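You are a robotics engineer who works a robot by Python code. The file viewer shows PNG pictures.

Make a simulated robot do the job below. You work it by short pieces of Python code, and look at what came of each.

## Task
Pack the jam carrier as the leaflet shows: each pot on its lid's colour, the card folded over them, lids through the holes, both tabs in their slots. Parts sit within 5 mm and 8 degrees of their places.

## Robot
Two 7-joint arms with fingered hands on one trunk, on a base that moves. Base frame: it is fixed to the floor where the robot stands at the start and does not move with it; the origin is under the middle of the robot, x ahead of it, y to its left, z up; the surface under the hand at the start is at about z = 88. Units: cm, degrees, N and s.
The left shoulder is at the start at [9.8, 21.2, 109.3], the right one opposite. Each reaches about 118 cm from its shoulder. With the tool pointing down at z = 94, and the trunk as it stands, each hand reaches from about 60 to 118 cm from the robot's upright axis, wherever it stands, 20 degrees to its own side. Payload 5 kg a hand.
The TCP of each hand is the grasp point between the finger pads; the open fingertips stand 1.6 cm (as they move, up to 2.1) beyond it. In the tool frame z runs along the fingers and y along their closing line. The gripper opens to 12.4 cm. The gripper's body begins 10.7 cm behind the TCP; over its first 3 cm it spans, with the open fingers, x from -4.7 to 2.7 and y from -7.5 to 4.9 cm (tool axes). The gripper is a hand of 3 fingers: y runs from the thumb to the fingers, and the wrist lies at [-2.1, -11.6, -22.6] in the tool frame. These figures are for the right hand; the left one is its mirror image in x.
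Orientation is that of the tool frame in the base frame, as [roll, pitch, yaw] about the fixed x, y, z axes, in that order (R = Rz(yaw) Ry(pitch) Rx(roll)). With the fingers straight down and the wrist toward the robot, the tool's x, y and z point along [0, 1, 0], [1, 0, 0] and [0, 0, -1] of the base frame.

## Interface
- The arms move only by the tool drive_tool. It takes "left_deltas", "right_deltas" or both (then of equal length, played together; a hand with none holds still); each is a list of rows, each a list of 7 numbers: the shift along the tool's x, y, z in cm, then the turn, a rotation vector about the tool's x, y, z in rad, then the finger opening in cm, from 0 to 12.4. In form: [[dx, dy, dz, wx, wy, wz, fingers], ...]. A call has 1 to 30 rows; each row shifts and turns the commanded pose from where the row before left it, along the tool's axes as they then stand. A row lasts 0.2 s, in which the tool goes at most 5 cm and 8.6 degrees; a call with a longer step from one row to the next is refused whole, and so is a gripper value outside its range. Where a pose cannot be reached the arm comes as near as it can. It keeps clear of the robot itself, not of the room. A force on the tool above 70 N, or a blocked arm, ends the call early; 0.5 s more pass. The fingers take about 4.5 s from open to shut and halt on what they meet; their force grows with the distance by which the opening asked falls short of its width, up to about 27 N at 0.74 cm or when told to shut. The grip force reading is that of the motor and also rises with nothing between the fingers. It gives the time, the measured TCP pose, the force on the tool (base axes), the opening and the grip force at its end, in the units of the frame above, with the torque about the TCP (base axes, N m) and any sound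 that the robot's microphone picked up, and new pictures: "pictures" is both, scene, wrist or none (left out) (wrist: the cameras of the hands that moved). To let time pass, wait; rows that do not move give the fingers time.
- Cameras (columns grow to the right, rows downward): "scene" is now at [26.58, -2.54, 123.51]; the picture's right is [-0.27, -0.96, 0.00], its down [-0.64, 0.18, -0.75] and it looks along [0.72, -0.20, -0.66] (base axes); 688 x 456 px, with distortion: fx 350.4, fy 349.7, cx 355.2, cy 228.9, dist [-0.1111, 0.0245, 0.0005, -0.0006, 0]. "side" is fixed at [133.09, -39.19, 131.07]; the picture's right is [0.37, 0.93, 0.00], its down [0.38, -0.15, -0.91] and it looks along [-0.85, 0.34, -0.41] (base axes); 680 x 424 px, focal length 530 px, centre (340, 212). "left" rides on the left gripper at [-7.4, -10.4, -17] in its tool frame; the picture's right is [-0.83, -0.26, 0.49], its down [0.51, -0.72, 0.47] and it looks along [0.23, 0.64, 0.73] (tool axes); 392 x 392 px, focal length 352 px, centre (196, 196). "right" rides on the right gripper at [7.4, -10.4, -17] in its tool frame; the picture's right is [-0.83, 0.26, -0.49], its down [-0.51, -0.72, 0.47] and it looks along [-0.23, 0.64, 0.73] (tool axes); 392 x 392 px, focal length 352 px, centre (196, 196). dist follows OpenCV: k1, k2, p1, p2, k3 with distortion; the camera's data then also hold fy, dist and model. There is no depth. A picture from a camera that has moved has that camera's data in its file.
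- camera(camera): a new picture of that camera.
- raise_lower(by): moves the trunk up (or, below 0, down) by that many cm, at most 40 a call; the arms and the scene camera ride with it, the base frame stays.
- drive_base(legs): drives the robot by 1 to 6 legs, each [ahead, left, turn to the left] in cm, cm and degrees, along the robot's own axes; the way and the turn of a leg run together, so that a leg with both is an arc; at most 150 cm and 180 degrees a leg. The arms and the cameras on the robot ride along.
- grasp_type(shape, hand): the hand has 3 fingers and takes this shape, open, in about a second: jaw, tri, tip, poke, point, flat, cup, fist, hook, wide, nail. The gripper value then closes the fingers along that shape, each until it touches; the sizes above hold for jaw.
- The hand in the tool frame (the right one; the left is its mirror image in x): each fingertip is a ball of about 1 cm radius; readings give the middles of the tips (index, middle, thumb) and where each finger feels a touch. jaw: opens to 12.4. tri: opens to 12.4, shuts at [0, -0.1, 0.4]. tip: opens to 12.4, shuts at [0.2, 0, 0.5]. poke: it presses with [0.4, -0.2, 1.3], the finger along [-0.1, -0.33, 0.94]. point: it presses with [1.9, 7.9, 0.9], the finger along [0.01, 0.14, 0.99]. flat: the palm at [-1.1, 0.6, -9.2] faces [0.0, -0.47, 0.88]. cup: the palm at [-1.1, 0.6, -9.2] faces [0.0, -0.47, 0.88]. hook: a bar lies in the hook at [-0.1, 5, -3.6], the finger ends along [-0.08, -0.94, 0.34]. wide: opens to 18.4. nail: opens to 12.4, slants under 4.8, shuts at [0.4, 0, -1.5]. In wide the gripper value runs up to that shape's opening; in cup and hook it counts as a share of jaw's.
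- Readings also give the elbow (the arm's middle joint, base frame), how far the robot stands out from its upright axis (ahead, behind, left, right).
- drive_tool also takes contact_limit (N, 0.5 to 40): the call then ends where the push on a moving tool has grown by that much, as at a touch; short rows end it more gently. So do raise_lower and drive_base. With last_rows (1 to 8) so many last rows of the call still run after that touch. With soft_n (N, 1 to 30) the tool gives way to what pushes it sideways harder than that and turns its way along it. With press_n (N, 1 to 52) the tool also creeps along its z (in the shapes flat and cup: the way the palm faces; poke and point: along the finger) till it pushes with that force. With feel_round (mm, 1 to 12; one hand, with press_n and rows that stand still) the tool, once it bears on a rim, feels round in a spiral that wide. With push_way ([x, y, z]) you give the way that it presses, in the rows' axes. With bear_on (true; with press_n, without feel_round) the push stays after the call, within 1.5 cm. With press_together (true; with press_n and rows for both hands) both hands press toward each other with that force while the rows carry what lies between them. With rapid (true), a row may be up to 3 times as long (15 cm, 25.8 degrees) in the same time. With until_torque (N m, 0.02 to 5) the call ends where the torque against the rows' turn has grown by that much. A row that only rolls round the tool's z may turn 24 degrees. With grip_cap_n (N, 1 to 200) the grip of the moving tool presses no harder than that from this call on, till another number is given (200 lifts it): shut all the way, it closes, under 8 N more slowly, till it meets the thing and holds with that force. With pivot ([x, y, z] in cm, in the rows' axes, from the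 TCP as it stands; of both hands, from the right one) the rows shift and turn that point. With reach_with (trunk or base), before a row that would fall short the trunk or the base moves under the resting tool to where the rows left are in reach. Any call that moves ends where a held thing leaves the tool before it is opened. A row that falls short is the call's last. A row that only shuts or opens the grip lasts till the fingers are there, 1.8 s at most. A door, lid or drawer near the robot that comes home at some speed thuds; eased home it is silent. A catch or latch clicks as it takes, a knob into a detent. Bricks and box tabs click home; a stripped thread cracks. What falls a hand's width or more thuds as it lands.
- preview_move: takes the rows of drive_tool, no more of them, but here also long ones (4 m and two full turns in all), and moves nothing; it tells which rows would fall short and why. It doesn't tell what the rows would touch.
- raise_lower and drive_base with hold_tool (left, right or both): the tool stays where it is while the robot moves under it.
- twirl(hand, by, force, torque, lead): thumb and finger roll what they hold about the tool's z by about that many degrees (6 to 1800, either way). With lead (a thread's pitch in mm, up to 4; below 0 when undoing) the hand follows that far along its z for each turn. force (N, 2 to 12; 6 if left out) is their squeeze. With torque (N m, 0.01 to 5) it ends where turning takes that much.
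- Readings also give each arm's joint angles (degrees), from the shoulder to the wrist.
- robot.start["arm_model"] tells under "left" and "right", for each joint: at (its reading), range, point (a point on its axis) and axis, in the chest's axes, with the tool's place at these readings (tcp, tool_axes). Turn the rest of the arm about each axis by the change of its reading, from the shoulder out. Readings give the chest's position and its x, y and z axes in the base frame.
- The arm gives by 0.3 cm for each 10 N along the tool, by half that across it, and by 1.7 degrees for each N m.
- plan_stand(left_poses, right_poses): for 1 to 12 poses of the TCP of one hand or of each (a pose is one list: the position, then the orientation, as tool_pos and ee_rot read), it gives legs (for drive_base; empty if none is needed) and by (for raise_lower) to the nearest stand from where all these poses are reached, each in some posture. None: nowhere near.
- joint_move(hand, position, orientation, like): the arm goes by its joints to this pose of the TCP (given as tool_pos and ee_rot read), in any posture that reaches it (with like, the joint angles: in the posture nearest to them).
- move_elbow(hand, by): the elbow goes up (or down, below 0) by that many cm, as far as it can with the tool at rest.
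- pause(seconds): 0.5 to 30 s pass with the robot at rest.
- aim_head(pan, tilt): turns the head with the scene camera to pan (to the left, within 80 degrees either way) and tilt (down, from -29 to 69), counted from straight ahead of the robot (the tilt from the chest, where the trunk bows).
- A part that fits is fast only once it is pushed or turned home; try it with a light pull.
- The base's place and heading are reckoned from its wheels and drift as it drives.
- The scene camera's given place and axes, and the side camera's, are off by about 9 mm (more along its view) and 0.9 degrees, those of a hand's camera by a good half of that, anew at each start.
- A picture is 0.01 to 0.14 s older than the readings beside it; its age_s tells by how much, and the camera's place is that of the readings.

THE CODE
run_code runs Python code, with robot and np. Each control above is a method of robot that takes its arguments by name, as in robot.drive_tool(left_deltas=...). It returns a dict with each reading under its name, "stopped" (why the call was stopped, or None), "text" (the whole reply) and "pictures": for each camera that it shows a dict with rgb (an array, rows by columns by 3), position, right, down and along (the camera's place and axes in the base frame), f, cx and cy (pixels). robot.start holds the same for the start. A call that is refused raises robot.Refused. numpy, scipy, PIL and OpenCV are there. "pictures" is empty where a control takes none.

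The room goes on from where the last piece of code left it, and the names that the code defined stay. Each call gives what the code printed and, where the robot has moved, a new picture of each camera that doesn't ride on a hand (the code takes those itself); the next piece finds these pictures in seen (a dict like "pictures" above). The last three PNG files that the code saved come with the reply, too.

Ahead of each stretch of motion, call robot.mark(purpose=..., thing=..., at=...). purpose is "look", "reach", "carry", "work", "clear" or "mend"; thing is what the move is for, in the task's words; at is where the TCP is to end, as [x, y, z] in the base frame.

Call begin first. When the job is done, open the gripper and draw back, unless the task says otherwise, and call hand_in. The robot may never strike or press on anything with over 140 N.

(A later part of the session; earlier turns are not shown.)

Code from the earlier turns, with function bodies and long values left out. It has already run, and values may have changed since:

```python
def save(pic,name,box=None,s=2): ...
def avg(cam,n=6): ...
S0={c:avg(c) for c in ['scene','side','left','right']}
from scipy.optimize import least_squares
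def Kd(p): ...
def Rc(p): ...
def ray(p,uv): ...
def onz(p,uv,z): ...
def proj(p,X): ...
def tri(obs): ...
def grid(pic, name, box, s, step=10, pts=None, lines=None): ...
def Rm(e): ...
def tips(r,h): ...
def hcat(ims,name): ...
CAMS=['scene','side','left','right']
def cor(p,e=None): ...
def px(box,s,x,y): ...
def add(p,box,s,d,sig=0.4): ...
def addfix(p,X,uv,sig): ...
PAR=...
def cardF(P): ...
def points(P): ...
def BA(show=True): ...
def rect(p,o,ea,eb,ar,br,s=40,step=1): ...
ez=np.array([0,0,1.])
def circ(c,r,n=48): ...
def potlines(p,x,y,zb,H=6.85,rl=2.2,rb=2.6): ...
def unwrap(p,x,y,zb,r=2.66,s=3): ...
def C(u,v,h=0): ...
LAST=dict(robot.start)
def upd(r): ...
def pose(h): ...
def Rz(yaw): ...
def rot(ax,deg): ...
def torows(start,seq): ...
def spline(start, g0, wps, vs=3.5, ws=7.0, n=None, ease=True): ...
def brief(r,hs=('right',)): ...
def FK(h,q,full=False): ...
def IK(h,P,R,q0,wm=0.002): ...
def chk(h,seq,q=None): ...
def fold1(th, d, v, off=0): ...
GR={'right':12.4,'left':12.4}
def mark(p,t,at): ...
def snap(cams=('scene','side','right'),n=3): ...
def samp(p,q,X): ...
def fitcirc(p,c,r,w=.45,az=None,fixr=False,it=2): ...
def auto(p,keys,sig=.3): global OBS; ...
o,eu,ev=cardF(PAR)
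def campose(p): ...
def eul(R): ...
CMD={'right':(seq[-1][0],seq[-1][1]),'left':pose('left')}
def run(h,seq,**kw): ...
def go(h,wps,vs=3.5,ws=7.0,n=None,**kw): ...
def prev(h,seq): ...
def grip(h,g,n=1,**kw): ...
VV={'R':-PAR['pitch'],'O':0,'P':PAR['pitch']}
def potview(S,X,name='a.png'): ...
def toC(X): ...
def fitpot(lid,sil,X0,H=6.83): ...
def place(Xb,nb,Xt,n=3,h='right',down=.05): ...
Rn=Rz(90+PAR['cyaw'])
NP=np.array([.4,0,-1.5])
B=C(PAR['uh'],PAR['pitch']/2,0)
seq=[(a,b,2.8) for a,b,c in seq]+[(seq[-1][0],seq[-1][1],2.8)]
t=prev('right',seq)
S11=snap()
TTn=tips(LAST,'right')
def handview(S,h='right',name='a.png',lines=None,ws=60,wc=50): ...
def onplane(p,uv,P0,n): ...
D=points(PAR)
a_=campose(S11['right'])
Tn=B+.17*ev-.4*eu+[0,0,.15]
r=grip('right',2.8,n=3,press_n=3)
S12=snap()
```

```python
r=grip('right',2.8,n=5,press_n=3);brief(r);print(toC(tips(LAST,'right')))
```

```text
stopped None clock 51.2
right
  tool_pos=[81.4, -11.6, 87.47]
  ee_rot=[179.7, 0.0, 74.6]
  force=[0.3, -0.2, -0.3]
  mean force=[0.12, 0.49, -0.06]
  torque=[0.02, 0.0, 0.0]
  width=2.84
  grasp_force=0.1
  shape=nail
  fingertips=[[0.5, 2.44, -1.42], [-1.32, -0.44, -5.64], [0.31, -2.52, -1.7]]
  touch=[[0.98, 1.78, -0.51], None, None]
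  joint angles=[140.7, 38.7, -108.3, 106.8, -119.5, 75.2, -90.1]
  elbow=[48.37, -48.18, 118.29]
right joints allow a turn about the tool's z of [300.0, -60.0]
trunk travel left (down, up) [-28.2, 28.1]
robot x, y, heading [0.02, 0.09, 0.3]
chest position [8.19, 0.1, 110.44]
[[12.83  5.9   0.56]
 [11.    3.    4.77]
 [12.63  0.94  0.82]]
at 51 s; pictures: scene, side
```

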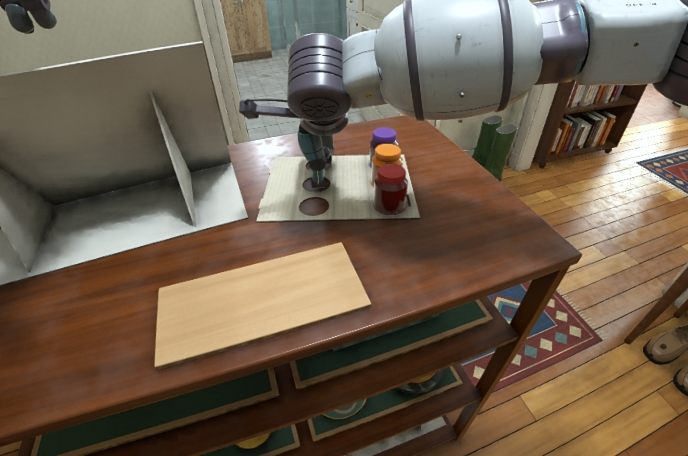

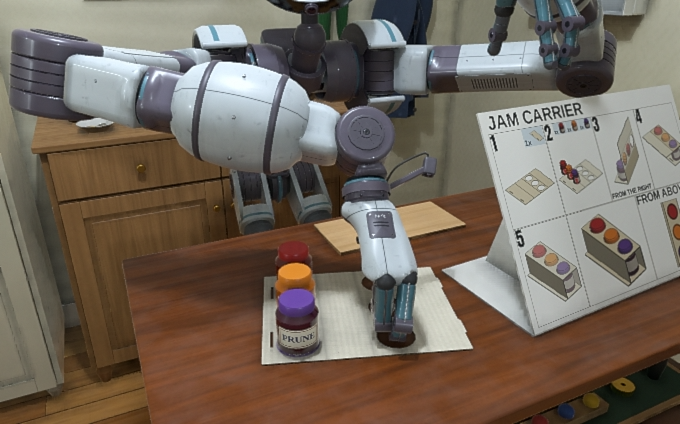

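```python
r=grip('right',2.8,n=4,press_n=3);brief(r);print(toC(tips(LAST,'right')))
r=grip('right',0,n=3,press_n=3,grip_cap_n=5);brief(r);print(toC(tips(LAST,'right')))
S13=snap();handview(S13)
```

```text
stopped None clock 52.2
right
  tool_pos=[81.39, -11.57, 87.48]
  ee_rot=[179.4, -0.2, 74.4]
  force=[1.2, -0.2, 3.9]
  mean force=[0.05, -0.02, 2.72]
  torque=[0.03, -0.04, -0.01]
  width=2.83
  grasp_force=0.0
  shape=nail
  fingertips=[[0.39, 2.4, -1.48], [-1.32, -0.44, -5.64], [0.31, -2.52, -1.7]]
  touch=[[0.93, 1.76, -0.49], None, None]
  joint angles=[140.7, 38.7, -108.3, 106.9, -119.7, 75.2, -90.0]
  elbow=[48.12, -48.37, 118.06]
right joints allow a turn about the tool's z of [300.0, -60.0]
trunk travel left (down, up) [-28.2, 28.1]
robot x, y, heading [0.02, 0.09, 0.3]
chest position [8.16, 0.1, 110.45]
[[12.73  5.84  0.65]
 [11.01  2.95  4.77]
 [12.66  0.91  0.82]]
stopped None clock 54.3
right
  tool_pos=[81.36, -11.53, 87.53]
  ee_rot=[179.8, 0.0, 74.5]
  force=[1.1, 0.5, 3.8]
  mean force=[0.45, 0.36, 3.13]
  torque=[0.02, 0.03, -0.04]
  width=0.93
  grasp_force=5.6
  shape=nail
  fingertips=[[0.61, 1.22, -1.57], [-1.32, -0.35, -6.57], [0.29, -1.8, -1.61]]
  touch=[[0.36, 0.55, -0.68], None, [-0.21, -1.01, -0.64]]
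  joint angles=[140.7, 38.7, -108.2, 106.8, -119.6, 75.2, -90.0]
  elbow=[48.36, -48.18, 118.14]
right joints allow a turn about the tool's z of [300.0, -60.0]
trunk travel left (down, up) [-28.2, 28.1]
robot x, y, heading [0.02, 0.09, 0.3]
chest position [8.17, 0.11, 110.44]
[[12.99  4.63  0.77]
 [11.06  3.04  5.76]
 [12.67  1.61  0.8 ]]
at 54 s; pictures: scene, side, a.png
```

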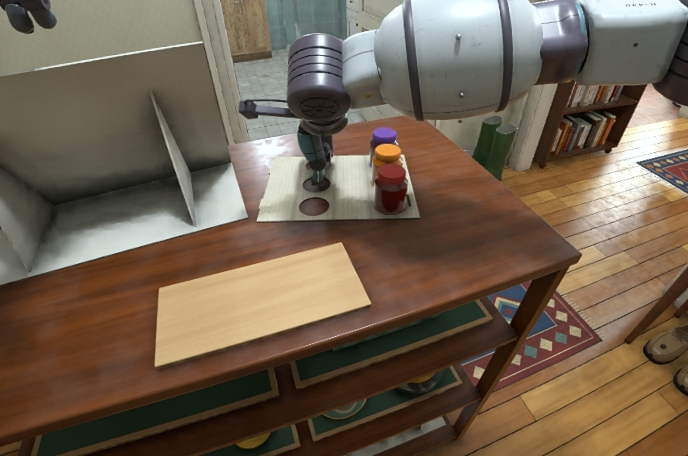

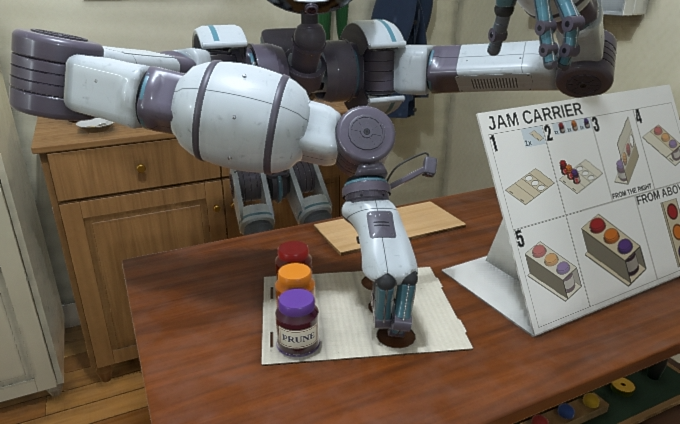

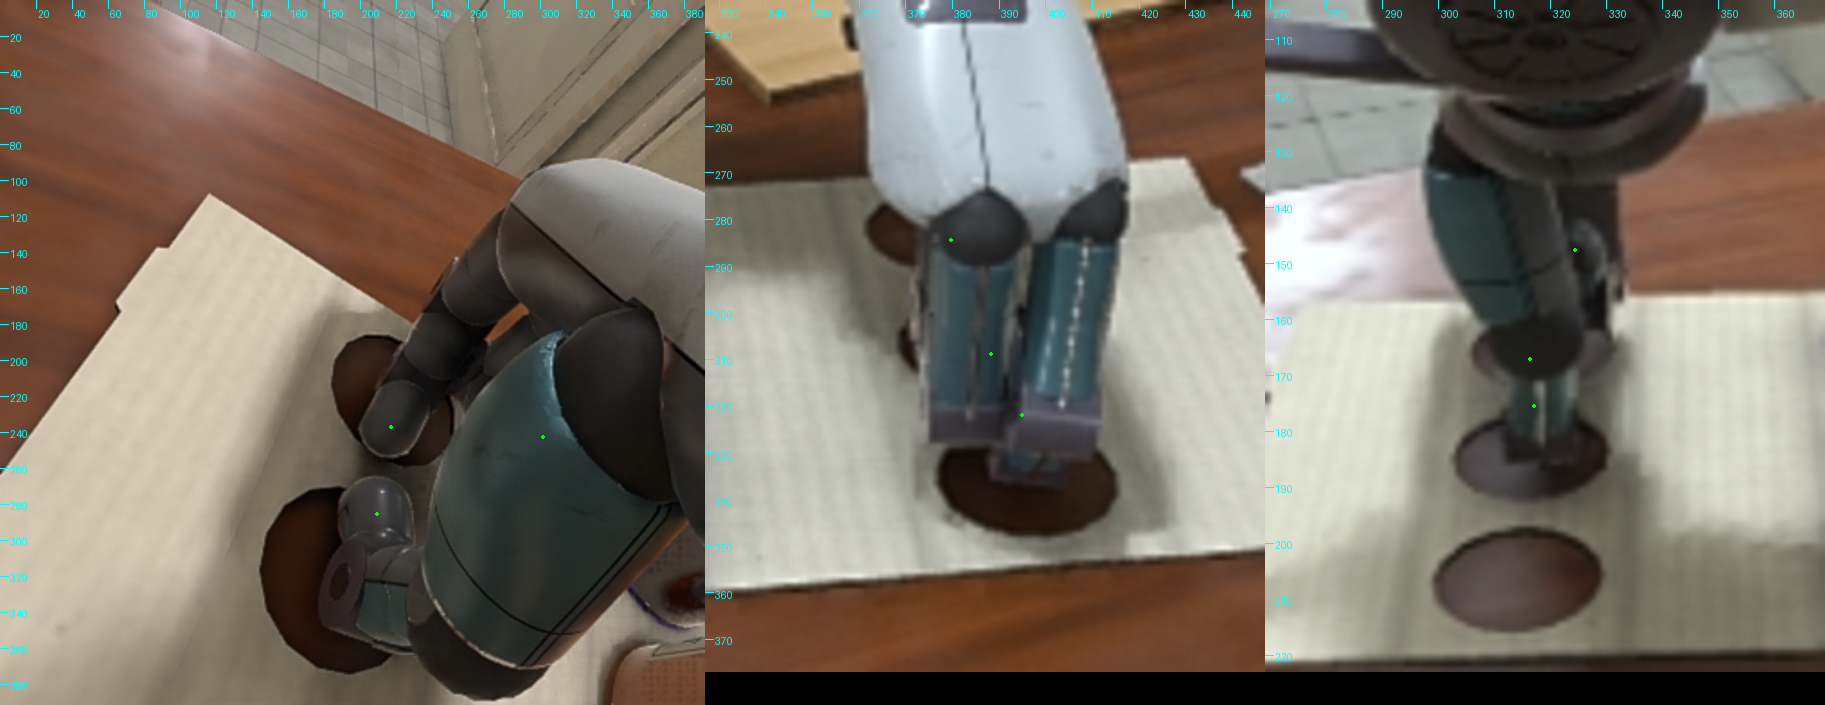

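```python
H1=C(3.38,0,-.13)
L1,L2,L3,TAB,TH=5.9,6.8,5.78,.27,.25
def chain(t1,t2,t3):
    a=np.radians(np.cumsum([t1,t2,t3]));d=[np.cos(x)*eu+np.sin(x)*ez for x in a]
    P1=H1;P2=P1+L1*d[0];P3=P2+L2*d[1];P4=P3+L3*d[2];return [P1,P2,P3,P4],d
def cardlines(p,t1,t2,t3):
    q=cor(p);Pn,d=chain(t1,t2,t3);h=PAR['W']/2;L=[]
    P0=H1-8.0*eu
    for s in(-1,1): L.append(proj(q,[X+s*h*ev for X in [P0]+Pn]))
    for X in [P0]+Pn: L.append(proj(q,[X+t*h*ev for t in np.linspace(-1,1,5)]))
    t=np.linspace(0,2*np.pi,33)
    for k in 'ROP': L.append(proj(q,Pn[1]+d[1]*3.42+VV[k]*ev+2.52*(np.cos(t)[:,None]*d[1]+np.sin(t)[:,None]*ev)))
    return L
def cardview(S,ang=None,name='a.png',hs=('right',)):
    ims=[]
    T_=np.vstack([tips(LAST,h) for h in ('left','right')])
    for c,box,s in(('side',(225,175,445,375),3.6),('scene',(290,60,460,235),4.1)):
        ims.append(grid(S[c],None,box,s,lines=cardlines(S[c],*ang) if ang else None,pts=proj(cor(S[c]),T_)))
    hcat(ims,name)
    hcat([grid(S[h],None,(0,0,392,392),2.3,20,lines=cardlines(S[h],*ang) if ang else None) for h in hs],'w.png')
p0,R0=CMD['right'];NPt=np.array([.3,-.23,-.66]);X0=p0+R0@NPt;print(toC(X0))
def liftpose(th,thh):
    X=H1+rot(ev,th)@(X0-H1);R=rot(ev,thh)@R0;return X-R@NPt+[0,0,.1],R
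seq=[liftpose(t,t*.9)+(0,) for t in(1.5,4,8,13,18,23,28,33,37,40,40,40,40)]
mark('work','card',seq[-1][0])
t=prev('right',seq);print(t);assert t.startswith('every')
r=run('right',seq);brief(r)
S14=snap();cardview(S14,(40,0,0))
```

```text
[12.68  3.18 -0.15]
every row is in reach
right fingertips at the last pose, as now bent (base frame): [[82.0, -13.9, 95.0], [79.1, -17.9, 98.0], [78.9, -13.4, 94.9]]
stopped None clock 57.1
right
  tool_pos=[80.86, -13.15, 93.36]
  ee_rot=[179.9, -36.1, 74.3]
  force=[-0.1, 0.7, -0.2]
  mean force=[-0.44, 0.02, -0.71]
  torque=[-0.03, 0.0, -0.04]
  width=0.77
  grasp_force=5.2
  shape=nail
  fingertips=[[0.63, 1.27, -1.36], [-1.27, -0.33, -6.86], [0.33, -1.66, -1.67]]
  touch=[[0.5, 0.59, -0.6], None, [-0.24, -0.97, -0.46]]
  joint angles=[134.2, 57.1, -99.0, 114.5, -122.5, 48.2, -79.8]
  elbow=[38.47, -59.48, 113.14]
right joints allow a turn about the tool's z of [330.0, -40.0]
trunk travel left (down, up) [-28.2, 28.2]
robot x, y, heading [0.02, 0.09, 0.3]
chest position [8.21, 0.1, 110.45]
at 57 s; pictures: scene, side, a.png, w.png
```

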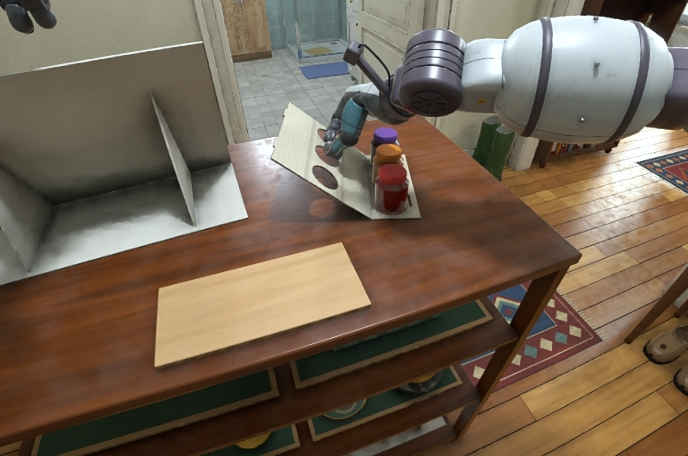

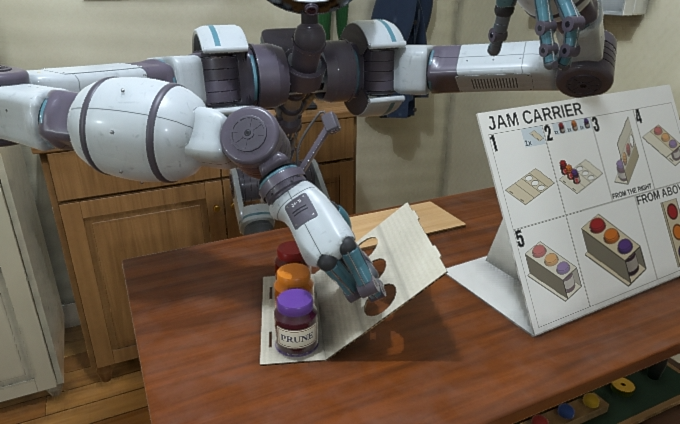

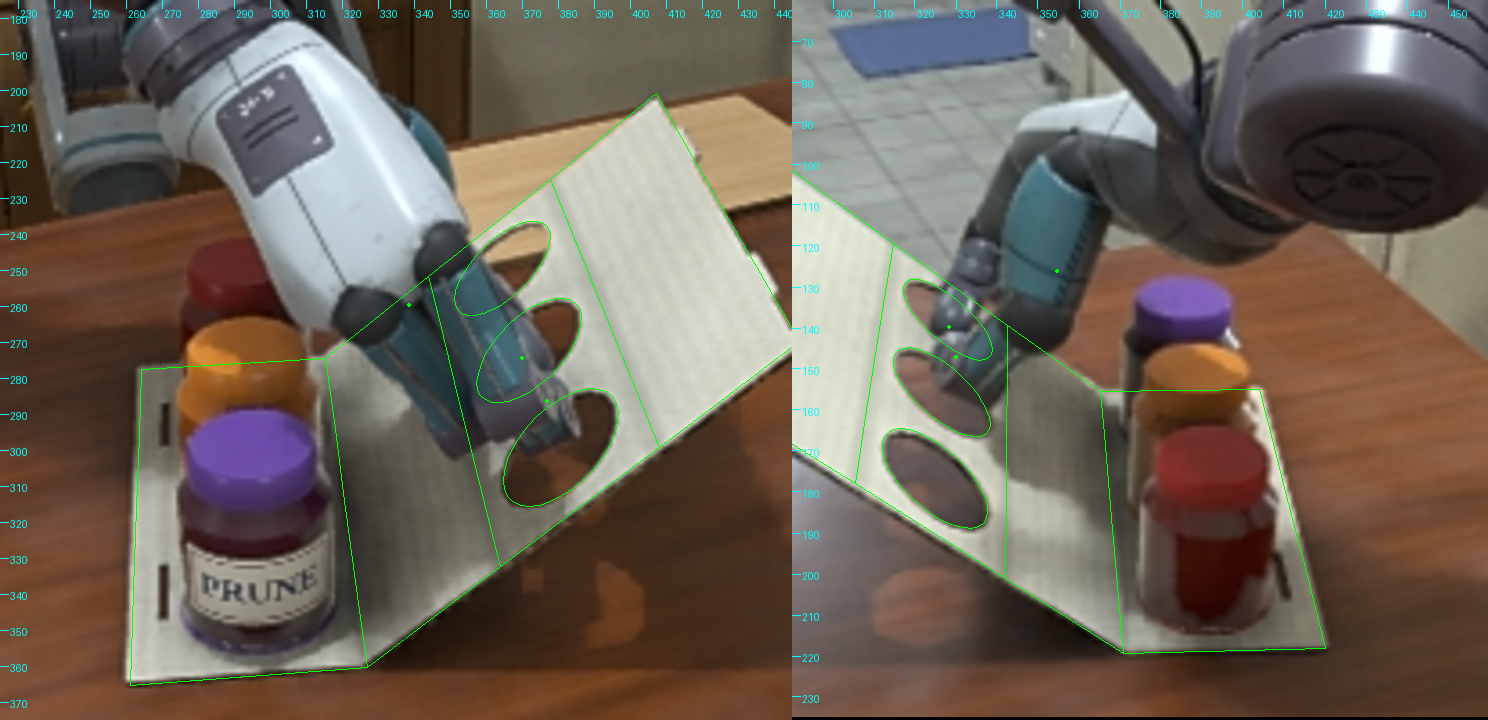

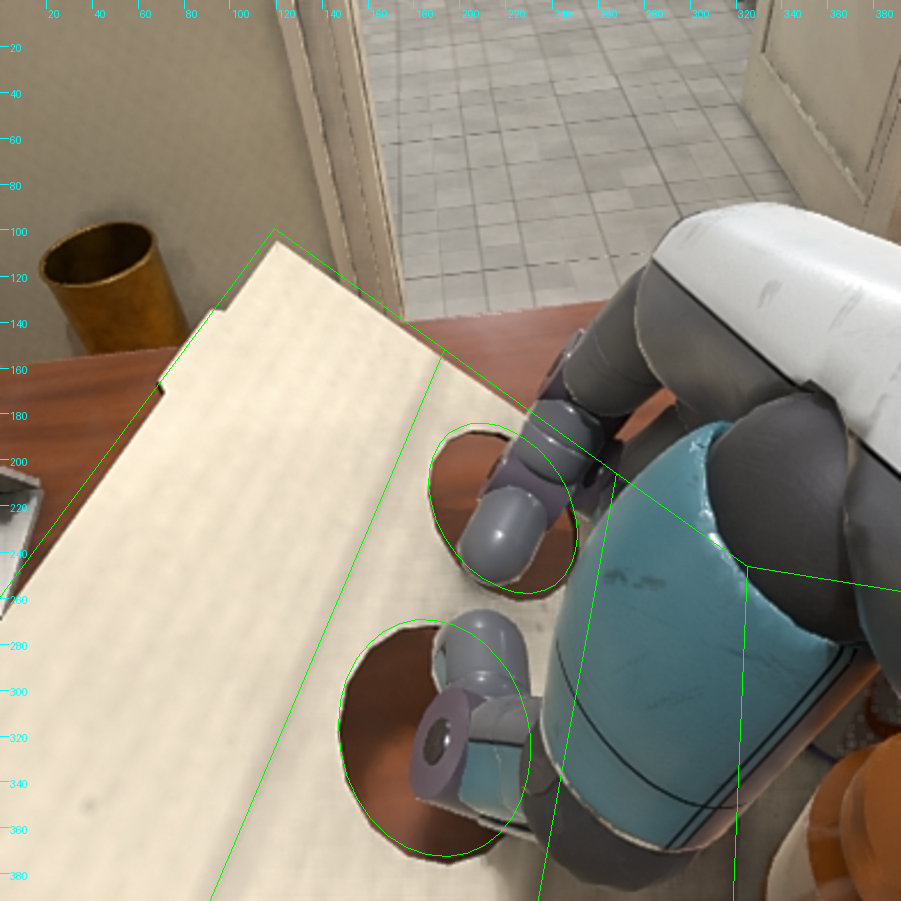

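```python
print('middle finger edge in tool',[(CMD['right'][1].T@(onplane(S14['side'],[uv],C(0,6.0),ev)[0]-CMD['right'][0])).round(1) for uv in[(319,263),(346,300),(351,302),(285,230)]])
Lb=onz(cor(S0['side']),[(534,335)],88.)[0];Lt=points(PAR)['Ltop'];Lt2=onz(cor(S0['side']),[(670,85)],Lt[2])[0];print(Lb,Lt,Lt2)
LB=np.array([Lt+a*(Lb-Lt)+b*(Lt2-Lt) for a in np.linspace(0,1,25) for b in np.linspace(0,1,35)])
def handpts(h,P_,R_):
    m=np.array([1 if h=='right' else -1,1,1])
    S=[((.5,.13,.36),1),((.7,.8,-1.6),1.25),((1,2,-4.3),1.4),((1.5,3,-8.7),1.5),((-1.8,2.5,-3.5),1.4),((-1.6,0,-2.6),1.3),((-2.2,3,-8.7),1.5),((0,-2.5,-3),1.4),((.5,-4,-7),2),((0,-3.5,-12),3.2),((-1,1,-12),3.7),((-1.5,-6,-17),3.5),((-2.1,-11.6,-22.6),4.5),((-2.1,-14.9,-27),6),((7.4,-10.4,-17.5),2.5)]
    return np.array([P_+R_@(np.array(s[0])*m) for s in S]),np.array([s[1] for s in S])
def leafclear(h,seq,q=None):
    q=q if q is not None else LAST[h+'_joint angles'];out=[]
    for P_,R_,g in seq:
        q,e=IK(h,P_,R_,q);J=FK(h,q,True)[2];X,rr=handpts(h,P_,R_)
        F=np.array([J[3]+t*(J[5]-J[3]) for t in np.linspace(0,1,10)])
        d1=(np.linalg.norm(X[:,None]-LB[None],axis=2).min(1)-rr).min();d2=np.linalg.norm(F[:,None]-LB[None],axis=2).min()-7
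        out.append((round(d1,1),round(d2,1),round(e,2)))
    print(np.array(out).T,q.round());return q
PK={'left':np.array([-.5,.13,.36]),'right':np.array([.5,.13,.36])}
def RL(lean,pitch=15,yaw=0): return rot(ez,yaw)@rot(ev,-lean)@rot(eu,-pitch)@Rn
print(RL(42)[:,2]@np.array([eu,ev,ez]).T)
def outer(t1,t2,t3,panel,d,v,gap=0):
    Pn,dd=chain(t1,t2,t3);n=np.cross(dd[panel],ev)
    return Pn[panel]+dd[panel]*d+v*ev+n*(1+.125+gap)
print(toC(outer(66,0,0,1,6,-3.3,1.0)))
RLa=RL(42);Xa=outer(66,0,0,1,6,-3.3,1.0)
sl=spline(CMD['left'],0,[(np.array([63,3,108.]),RL(22,10,6),0),(Xa-RLa@PK['left']+3*eu-2*ev+ez,RL(40),0),(Xa-RLa@PK['left'],RLa,0)],vs=3)
print(len(sl),prev('left',sl));ql=leafclear('left',sl)
s2=[(outer(*a,1,6,-3.3)-RL(l)@PK['left'],RL(l),0) for a,l in[((90,0,0),35),((92,45,0),25),((90,90,0),15)]]
print(prev('left',sl+s2));leafclear('left',s2,ql)
```

```text
middle finger edge in tool [array([-2.7,  2.6, -9.4]), array([-3.3,  2.6, -2.9]), array([-3. ,  2.6, -2.3]), array([ -3.1,   2.6, -15.5])]
[90.81  5.11 88.  ] [ 76.44   3.03 114.46] [ 72.25  43.97 114.46]
[-0.65  0.26 -0.72]
[10.16 -3.3   9.88]
16 every row is in reach
left fingertips at the last pose, as now bent (base frame): [[81.2, -12.9, 99.9], [81.7, -11.1, 98.2], [67.4, -10.8, 96.7]]
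[[ 9.7  9.3  8.9  8.7  8.7  8.9  9.2  9.1  8.4  7.   5.1  3.7  2.9  3.   3.8  4.4]
 [24.5 24.7 24.1 23.3 22.6 21.8 21.1 20.4 19.1 16.9 14.1 11.5  9.4  8.3  8.   7.9]
 [ 0.   0.   0.   0.   0.   0.   0.   0.   0.   0.   0.   0.   0.   0.   0.   0. ]] [111.  38. -71. 118.  45. -53.  92.]
left hand would fall short: row 19 (row 19: the arm would meet the other arm; short by 4.0 cm and 9.0 degrees; the last pose is in reach with the trunk moved by 5.0 cm; with reach_with the robot looks for a place from which the rows are in reach)
left fingertips at the last pose, as now bent (base frame): [[77.6, -26.0, 97.1], [78.2, -23.7, 96.4], [64.2, -22.3, 93.5]]
[[ 9.6 16.  20.5]
 [10.1 12.  11. ]
 [ 0.   0.   0. ]] [124.  17. -83. 112.  40. -77.  90.]
at 57 s; pictures: scene, side
```

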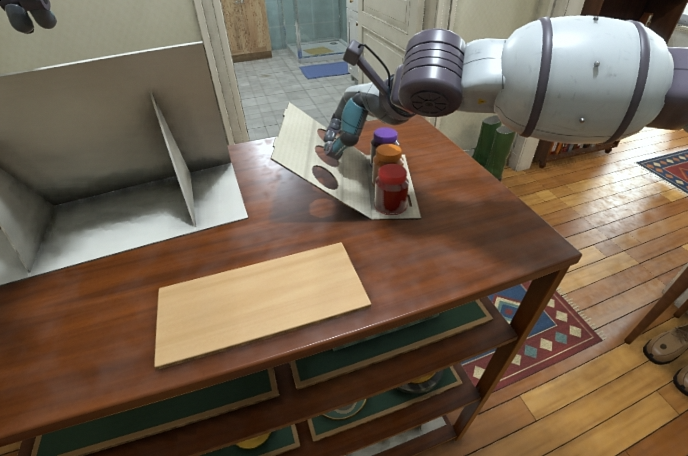

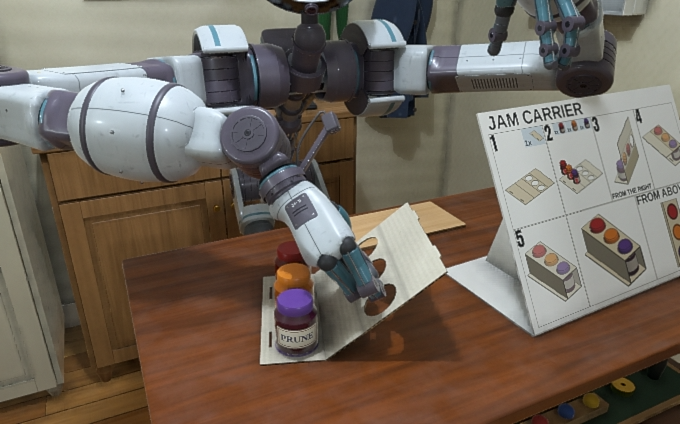

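```python
def run2(sl,sr,preview=False,**kw):
    n=max(len(sl),len(sr));sl=sl+[sl[-1]]*(n-len(sl));sr=sr+[sr[-1]]*(n-len(sr))
    a=dict(left_deltas=torows(CMD['left'],sl),right_deltas=torows(CMD['right'],sr))
    if preview: return robot.preview_move(**a)['text']
    r=upd(robot.drive_tool(**a,**kw))
    for h,s in(('left',sl),('right',sr)):
        GR[h]=s[-1][2];CMD[h]=(np.array(s[-1][0]),s[-1][1]) if not r['stopped'] else pose(h)
    return r
def cardpts(*a):
    Pn,d=chain(*a);return np.array([Pn[i]+t*(Pn[i+1]-Pn[i])+v*ev for i in range(3) for t in np.linspace(0,1.04 if i==2 else 1,14) for v in np.linspace(-10.2,10.2,41)])
def clear(h,s,pts):
    X,rr=handpts(h,s[0],s[1]);return (np.linalg.norm(X[:,None]-pts[None],axis=2).min(1)-rr)
RLa=RL(42,24);Xa=outer(66,0,0,1,7.4,-3.3,.5)
sl=spline(CMD['left'],0,[(np.array([62,1,107.]),RL(22,14,5),0),(Xa-RLa@PK['left']+2.2*eu-4*ev,RL(40,24),0),(Xa-RLa@PK['left'],RLa,0)],vs=3)
sr=[liftpose(t,36+(t-40)*16/26)+(0,) for t in(42,46,51,56,60,64,66)]
ql=leafclear('left',sl);cp=cardpts(66,0,0)
print([clear('left',s,cp).min().round(1) for s in sl]);print(clear('left',sl[-1],cp))
t=run2(sl,sr,True);print(t);assert t.startswith('every')
mark('work','card',sl[-1][0])
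r=upd(robot.grasp_type(shape='poke',hand='left'));print(r['left_fingertips'],r['left_width'])
GL=float(np.clip(r['left_width'],0,12.4))
```

```text
[[ 9.8  9.5  9.4  9.5  9.7 10.  10.5 10.7 10.8 10.3  9.   7.7  6.6  5.6  5.   4.9]
 [24.6 24.9 24.5 23.9 23.2 22.5 21.8 21.1 20.6 20.  18.7 16.6 14.8 13.2 11.9 11.2]
 [ 0.   0.   0.   0.   0.   0.   0.   0.   0.   0.   0.   0.   0.   0.   0.   0. ]] [111.  38. -72. 122.  31. -57. 102.]
[np.float64(29.1), np.float64(27.0), np.float64(24.1), np.float64(21.3), np.float64(18.6), np.float64(16.0), np.float64(13.6), np.float64(11.4), np.float64(9.4), np.float64(7.2), np.float64(5.2), np.float64(3.9), np.float64(3.2), np.float64(2.0), np.float64(1.1), np.float64(0.6)]
[ 0.65  0.83  1.3   3.79  3.8   3.14  6.12  1.32  1.19  3.33  4.74  8.18 13.95 17.64 10.46]
every row is in reach
left fingertips at the last pose, as now bent (base frame): [[81.0, -12.0, 102.2], [81.5, -10.3, 100.4], [67.5, -11.5, 97.3]]
right fingertips at the last pose, as now bent (base frame): [[81.0, -17.3, 97.3], [78.0, -22.2, 99.2], [78.1, -16.8, 97.2]]
[[-0.32, 0.69, 0.61], [1.34, -0.39, -5.0], [-1.85, -0.14, -4.32]] 0.01
at 59 s; pictures: scene, side
```

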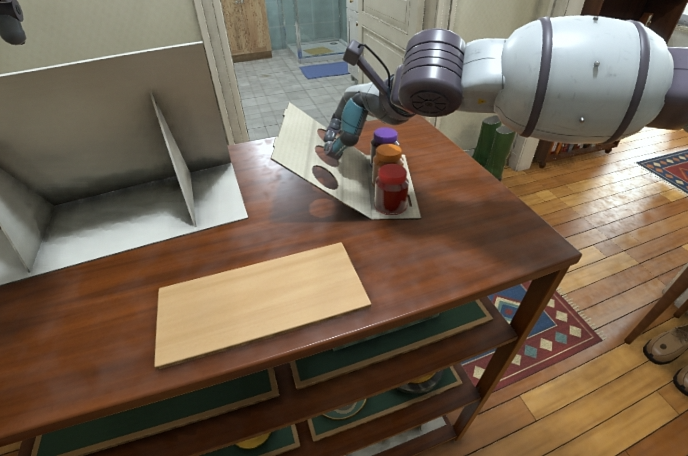

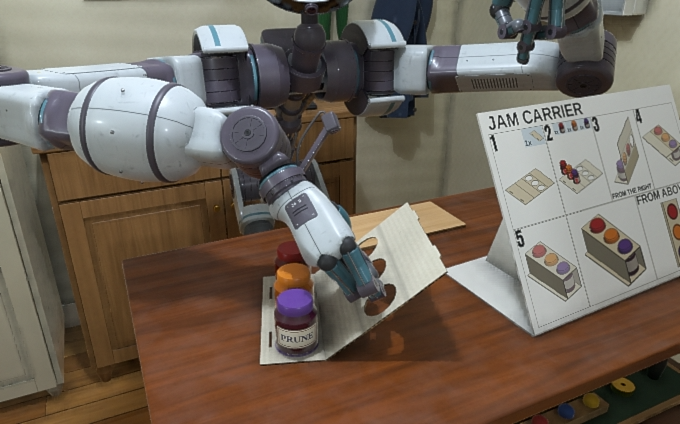

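```python
def handpts(h,P_,R_):
    m=np.array([1 if h=='right' else -1,1,1])
    S=[((.35,.5,.55),1),((.6,1.1,-1.5),1.25),((1,2,-4.3),1.4),((1.5,3,-8.7),1.5),((-1.8,2.5,-3.5),1.4),((-1.6,0,-2.6),1.3),((-2.2,3,-8.7),1.5),((1.85,-.14,-4.3),1),((1.6,-2.5,-3.8),1.4),((.9,-4,-7),2),((0,-3.5,-12),3.2),((-1,1,-12),3.7),((-1.5,-6,-17),3.5),((-2.1,-11.6,-22.6),4.5),((-2.1,-14.9,-27),6),((7.4,-10.4,-17.5),2.5)]
    return np.array([P_+R_@(np.array(s[0])*m) for s in S]),np.array([s[1] for s in S])
PK['left']=np.array([-.35,.5,.55]);GR['left']=0
RLa=RL(50,27);Xa=outer(66,0,0,1,7.4,-3.3,.5)
sl=spline(CMD['left'],0,[(np.array([62,1,107.]),RL(25,15,5),0),(Xa-RLa@PK['left']+2.0*eu-4*ev,RL(48,27),0),(Xa-RLa@PK['left'],RLa,0)],vs=3)
ql=leafclear('left',sl);print(np.array([clear('left',s,cp).min() for s in sl]));print(clear('left',sl[-1],cp));print(FK('left',ql,True)[2])
t=run2(sl,sr,True);print(t);assert t.startswith('every')
r=run2(sl,sr);brief(r,('left','right'))
S15=snap(CAMS);cardview(S15,(66,0,0),hs=('left','right'))
```

```text
[[ 9.6   9.5   9.4   9.5   9.7  10.   10.5  10.7  10.9  10.6   9.5   8.6   7.8   6.7   5.9   5.6 ]
 [24.6  24.9  24.5  23.9  23.3  22.6  22.   21.5  21.1  20.6  19.2  17.6  16.2  14.8  13.5  12.9 ]
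 [ 0.    0.    0.    0.    0.    0.    0.    0.    0.01  0.01  0.    0.    0.    0.    0.    0.  ]] [104.  38. -68. 124.  24. -55. 109.]
[29.16 27.04 24.12 21.31 18.61 16.03 13.58 11.31  9.24  7.1   5.23  3.78  3.01  1.45  0.62  0.23]
[ 0.65  1.08  1.84  4.38  4.14  3.21  6.75  1.05  0.23  1.23  3.89  5.22  8.84 14.66 18.35 10.93]
[[  9.82  12.89 109.28]
 [  9.82  21.27 109.28]
 [ 20.33  30.12 105.13]
 [ 47.25  48.15  95.94]
 [ 52.88  35.12  99.24]
 [ 57.36   6.59 107.5 ]
 [ 61.64   3.49 105.95]]
every row is in reach
left fingertips at the last pose, as now bent (base frame): [[74.5, -11.9, 99.9], [72.4, -6.6, 101.5], [72.4, -9.0, 103.5]]
right fingertips at the last pose, as now bent (base frame): [[81.0, -17.3, 97.3], [78.0, -22.2, 99.2], [78.1, -16.8, 97.2]]
stopped stopped in row 15 (left hand): the arm was blocked (forearm on something outside); the commanded pose is now the measured one clock 62.8
left
  tool_pos=[68.92, -6.42, 100.36]
  ee_rot=[155.6, 43.4, 76.0]
  force=[0.2, 0.6, 0.4]
  torque=[0.02, -0.02, -0.02]
  width=0.01
  grasp_force=0.1
  shape=poke
  fingertips=[[-0.47, 0.25, 0.43], [1.25, -0.36, -5.68], [-0.78, -0.32, -5.06]]
  joint angles=[101.2, 42.7, -61.1, 131.8, 31.3, -62.7, 99.8]
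  elbow=[44.05, 51.28, 95.51]
right
  tool_pos=[79.95, -16.1, 96.1]
  ee_rot=[-179.8, -52.0, 74.4]
  force=[0.3, -0.4, -0.3]
  torque=[-0.01, 0.03, -0.02]
  width=0.14
  grasp_force=4.6
  shape=nail
  fingertips=[[0.69, 0.8, -1.65], [-1.27, -0.33, -6.86], [0.27, -1.12, -1.78]]
  joint angles=[129.4, 65.5, -95.7, 115.9, -122.4, 32.4, -76.8]
  elbow=[32.62, -63.19, 110.54]
left joints allow a turn about the tool's z of [360.0, -90.0]
right joints allow a turn about the tool's z of [360.0, -160.0]
the left forearm leant on something, up to 54 N 
trunk travel left (down, up) [-28.2, 28.1]
robot x, y, heading [0.01, 0.08, 0.3]
chest position [8.19, 0.1, 110.49]
hardest press of base, trunk or arm so far 34 N
stops so far 1
stopped in row 15 (left hand) the arm was blocked (forearm on something outside); the commanded pose is now the measured one
at 63 s; hardest press of base, trunk or arm so far: 34 N; pictures: scene, side, a.png, w.png
```

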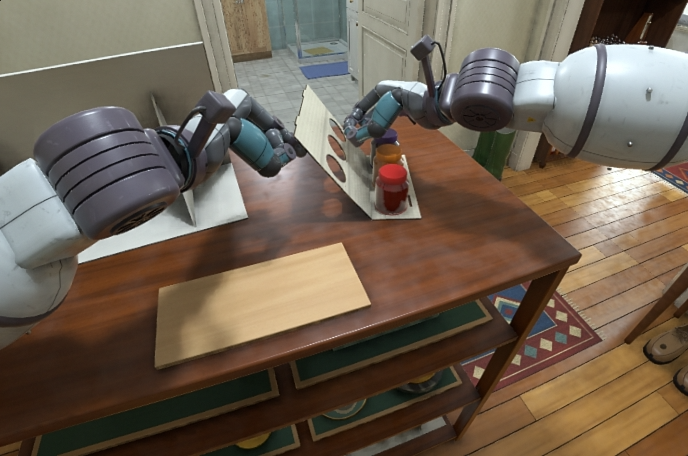

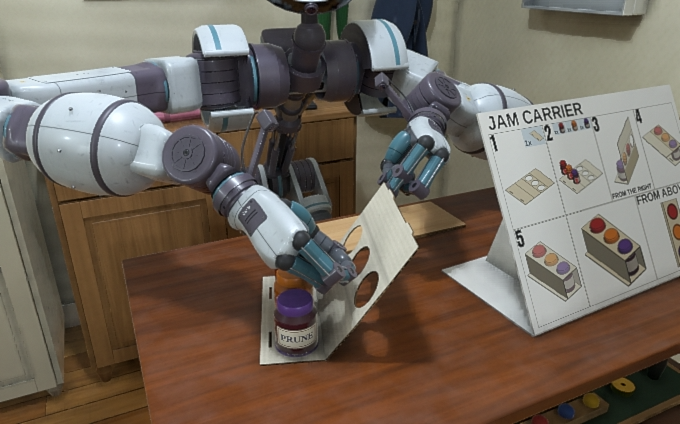

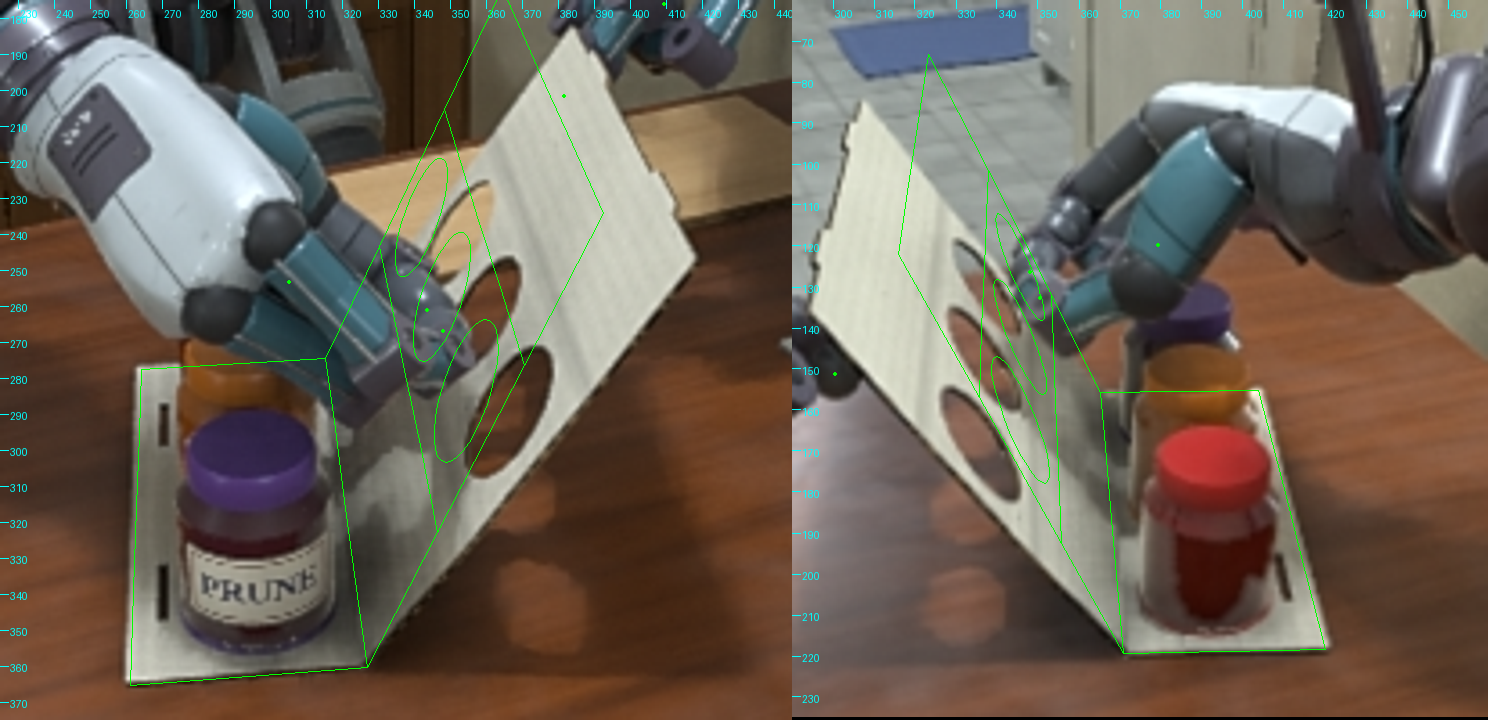

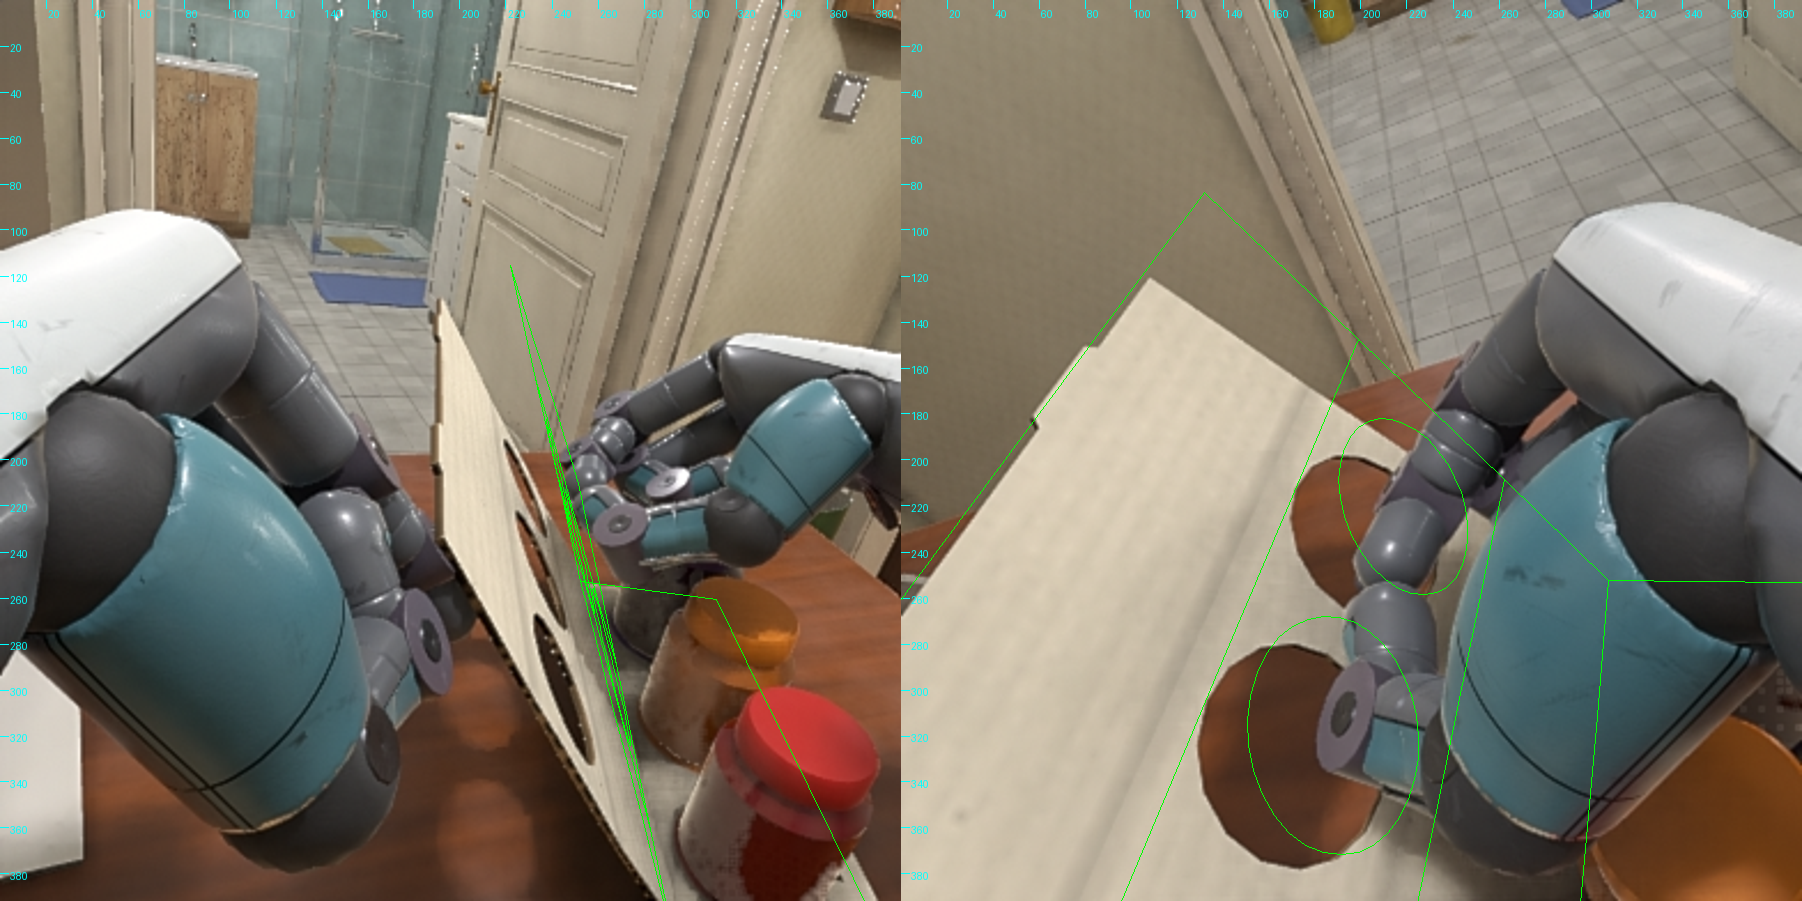

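```python
print(r['text'][:400])
o0,eu0,ev0=o.copy(),eu.copy(),ev.copy()
def setbase(b):
    global o,eu,ev,H1,BASE
    BASE=np.array(b,float);Q=rot(ez,b[2]) if b[2] else np.eye(3);o=o0+b[0]*eu0+b[1]*ev0;eu=Q@eu0;ev=Q@ev0;H1=C(3.38,0,-.13)
BASE=np.zeros(3)
def fitcard(obs,a0,show=True):
    # obs: (pic,box,s,{(i,side):(x,y)}); i=0 lip,1..3 creases,4 free edge
    b0=BASE.copy();Q=[cor(ob[0]) for ob in obs]
    def f(x):
        setbase(x[:3]);Pn,d=chain(*x[3:]);Pn=[H1-8*eu+.13*ez]+Pn;r=[]
        for q,(p,b,s,dd) in zip(Q,obs):
            w=1 if p['name'] in('side','scene') else .25
            for (i,sd),xy in dd.items(): r+=list(w*(proj(q,Pn[i]+sd*10.2*ev)[0]-px(b,s,*xy)))
        return np.r_[r,(x[:3]-b0)*.3,(x[3:]-a0)*.01]
    s=least_squares(f,np.r_[b0,a0]);r=f(s.x)
    if show: print('base',s.x[:3],'angles',s.x[3:],'res',r[:-6].round(1))
    return s.x[3:]
SB=((225,175),3.6);CB=((290-792/4.1,60),4.1)
ang=fitcard([(S15['side'],*SB,{(0,-1):(138,366),(0,1):(126,681),(1,1):(368,664),(4,-1):(574,29),(4,1):(696,258)}),
 (S15['scene'],*CB,{(0,-1):(1326,647),(0,1):(1261,387),(1,-1):(1123,653),(4,1):(863,100),(4,-1):(812,313)})],np.array([52.,0,0]))
print(toC(tips(LAST,'left')),toC(tips(LAST,'right')))
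PK['left']=np.array([-.47,.25,.43])
def handpts(h,P_,R_):
    m=np.array([1 if h=='right' else -1,1,1])
    S=[((.47,.25,.43),1),((.7,.9,-1.6),1.25),((1,2,-4.3),1.4),((1.5,3,-8.7),1.5),((-1.9,2.5,-3.5),1.4),((-1.6,0,-3.2),1.3),((-2.2,3,-8.7),1.5),((.8,-.3,-5.06),1),((.9,-2.5,-4),1.4),((.7,-4,-7),2),((0,-3.5,-12),3.2),((-1,1,-12),3.7),((-1.5,-6,-17),3.5),((-2.1,-11.6,-22.6),4.5),((-2.1,-14.9,-27),6),((7.4,-10.4,-17.5),2.5)]
    return np.array([P_+R_@(np.array(s[0])*m) for s in S]),np.array([s[1] for s in S])
print(clear('left',CMD['left'],cardpts(*ang)));print(FK('left',LAST['left_joint angles'],True)[2])
a_=campose(S15['left']);print(CMD['left'][0],a_[0],eul(a_[1]))
d_=np.abs(S15['side']['rgb'].astype(int)-S0['side']['rgb']).max(2);save(np.clip(d_*3,0,255).astype(np.uint8),'b.png',None,1.5)
cardview(S15,tuple(ang),hs=('left','right'))
```

```text
clock: 62.8
left_tool_pos: [68.92, -6.42, 100.36]
left_ee_rot: [155.6, 43.4, 76.0]
left_force: [0.2, 0.6, 0.4]
left_torque: [0.02, -0.02, -0.02]
left_width: 0.01
left_grasp_force: 0.1
left_shape: poke
left_fingertips: [[-0.47, 0.25, 0.43], [1.25, -0.36, -5.68], [-0.78, -0.32, -5.06]]
left_joint angles: [101.2, 42.7, -61.1, 131.8, 31.3, -62.7, 99.8]
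left_elbow: [44.05, 51.28, 95.51]
right_tool_pos:
base [-0.06 -0.07  0.07] angles [47.33  6.53  9.65] res [ 0.5  0.   0.9  0.  -0.6  0.5 -0.2 -0.5 -0.2  0.7  0.4  0.3 -0.2  0.4  0.6  0.5 -0.1 -0.  -0.4 -0.3]
[[ 13.53  -9.44  12.13]
 [ 18.35 -12.64  14.81]
 [ 16.5  -12.3   15.81]] [[ 6.78  4.16  9.32]
 [ 1.47  3.03 10.98]
 [ 6.42  2.23  9.07]]
[-0.13 -0.03  1.34  5.47  3.07  2.54  6.66  2.28  2.39  4.81  7.65  6.6  13.12 19.66 23.56 17.1 ]
[[  9.81  12.89 109.32]
 [  9.81  21.27 109.32]
 [ 19.39  31.01 104.93]
 [ 44.43  51.41  95.37]
 [ 49.51  38.52  99.91]
 [ 52.72  10.54 110.34]
 [ 56.97   7.6  108.43]]
[ 68.92  -6.42 100.36] [ 68.87  -6.54 100.19] [155.7   43.6   75.97]
at 63 s; hardest press of base, trunk or arm so far: 34 N; pictures: b.png, a.png, w.png
```

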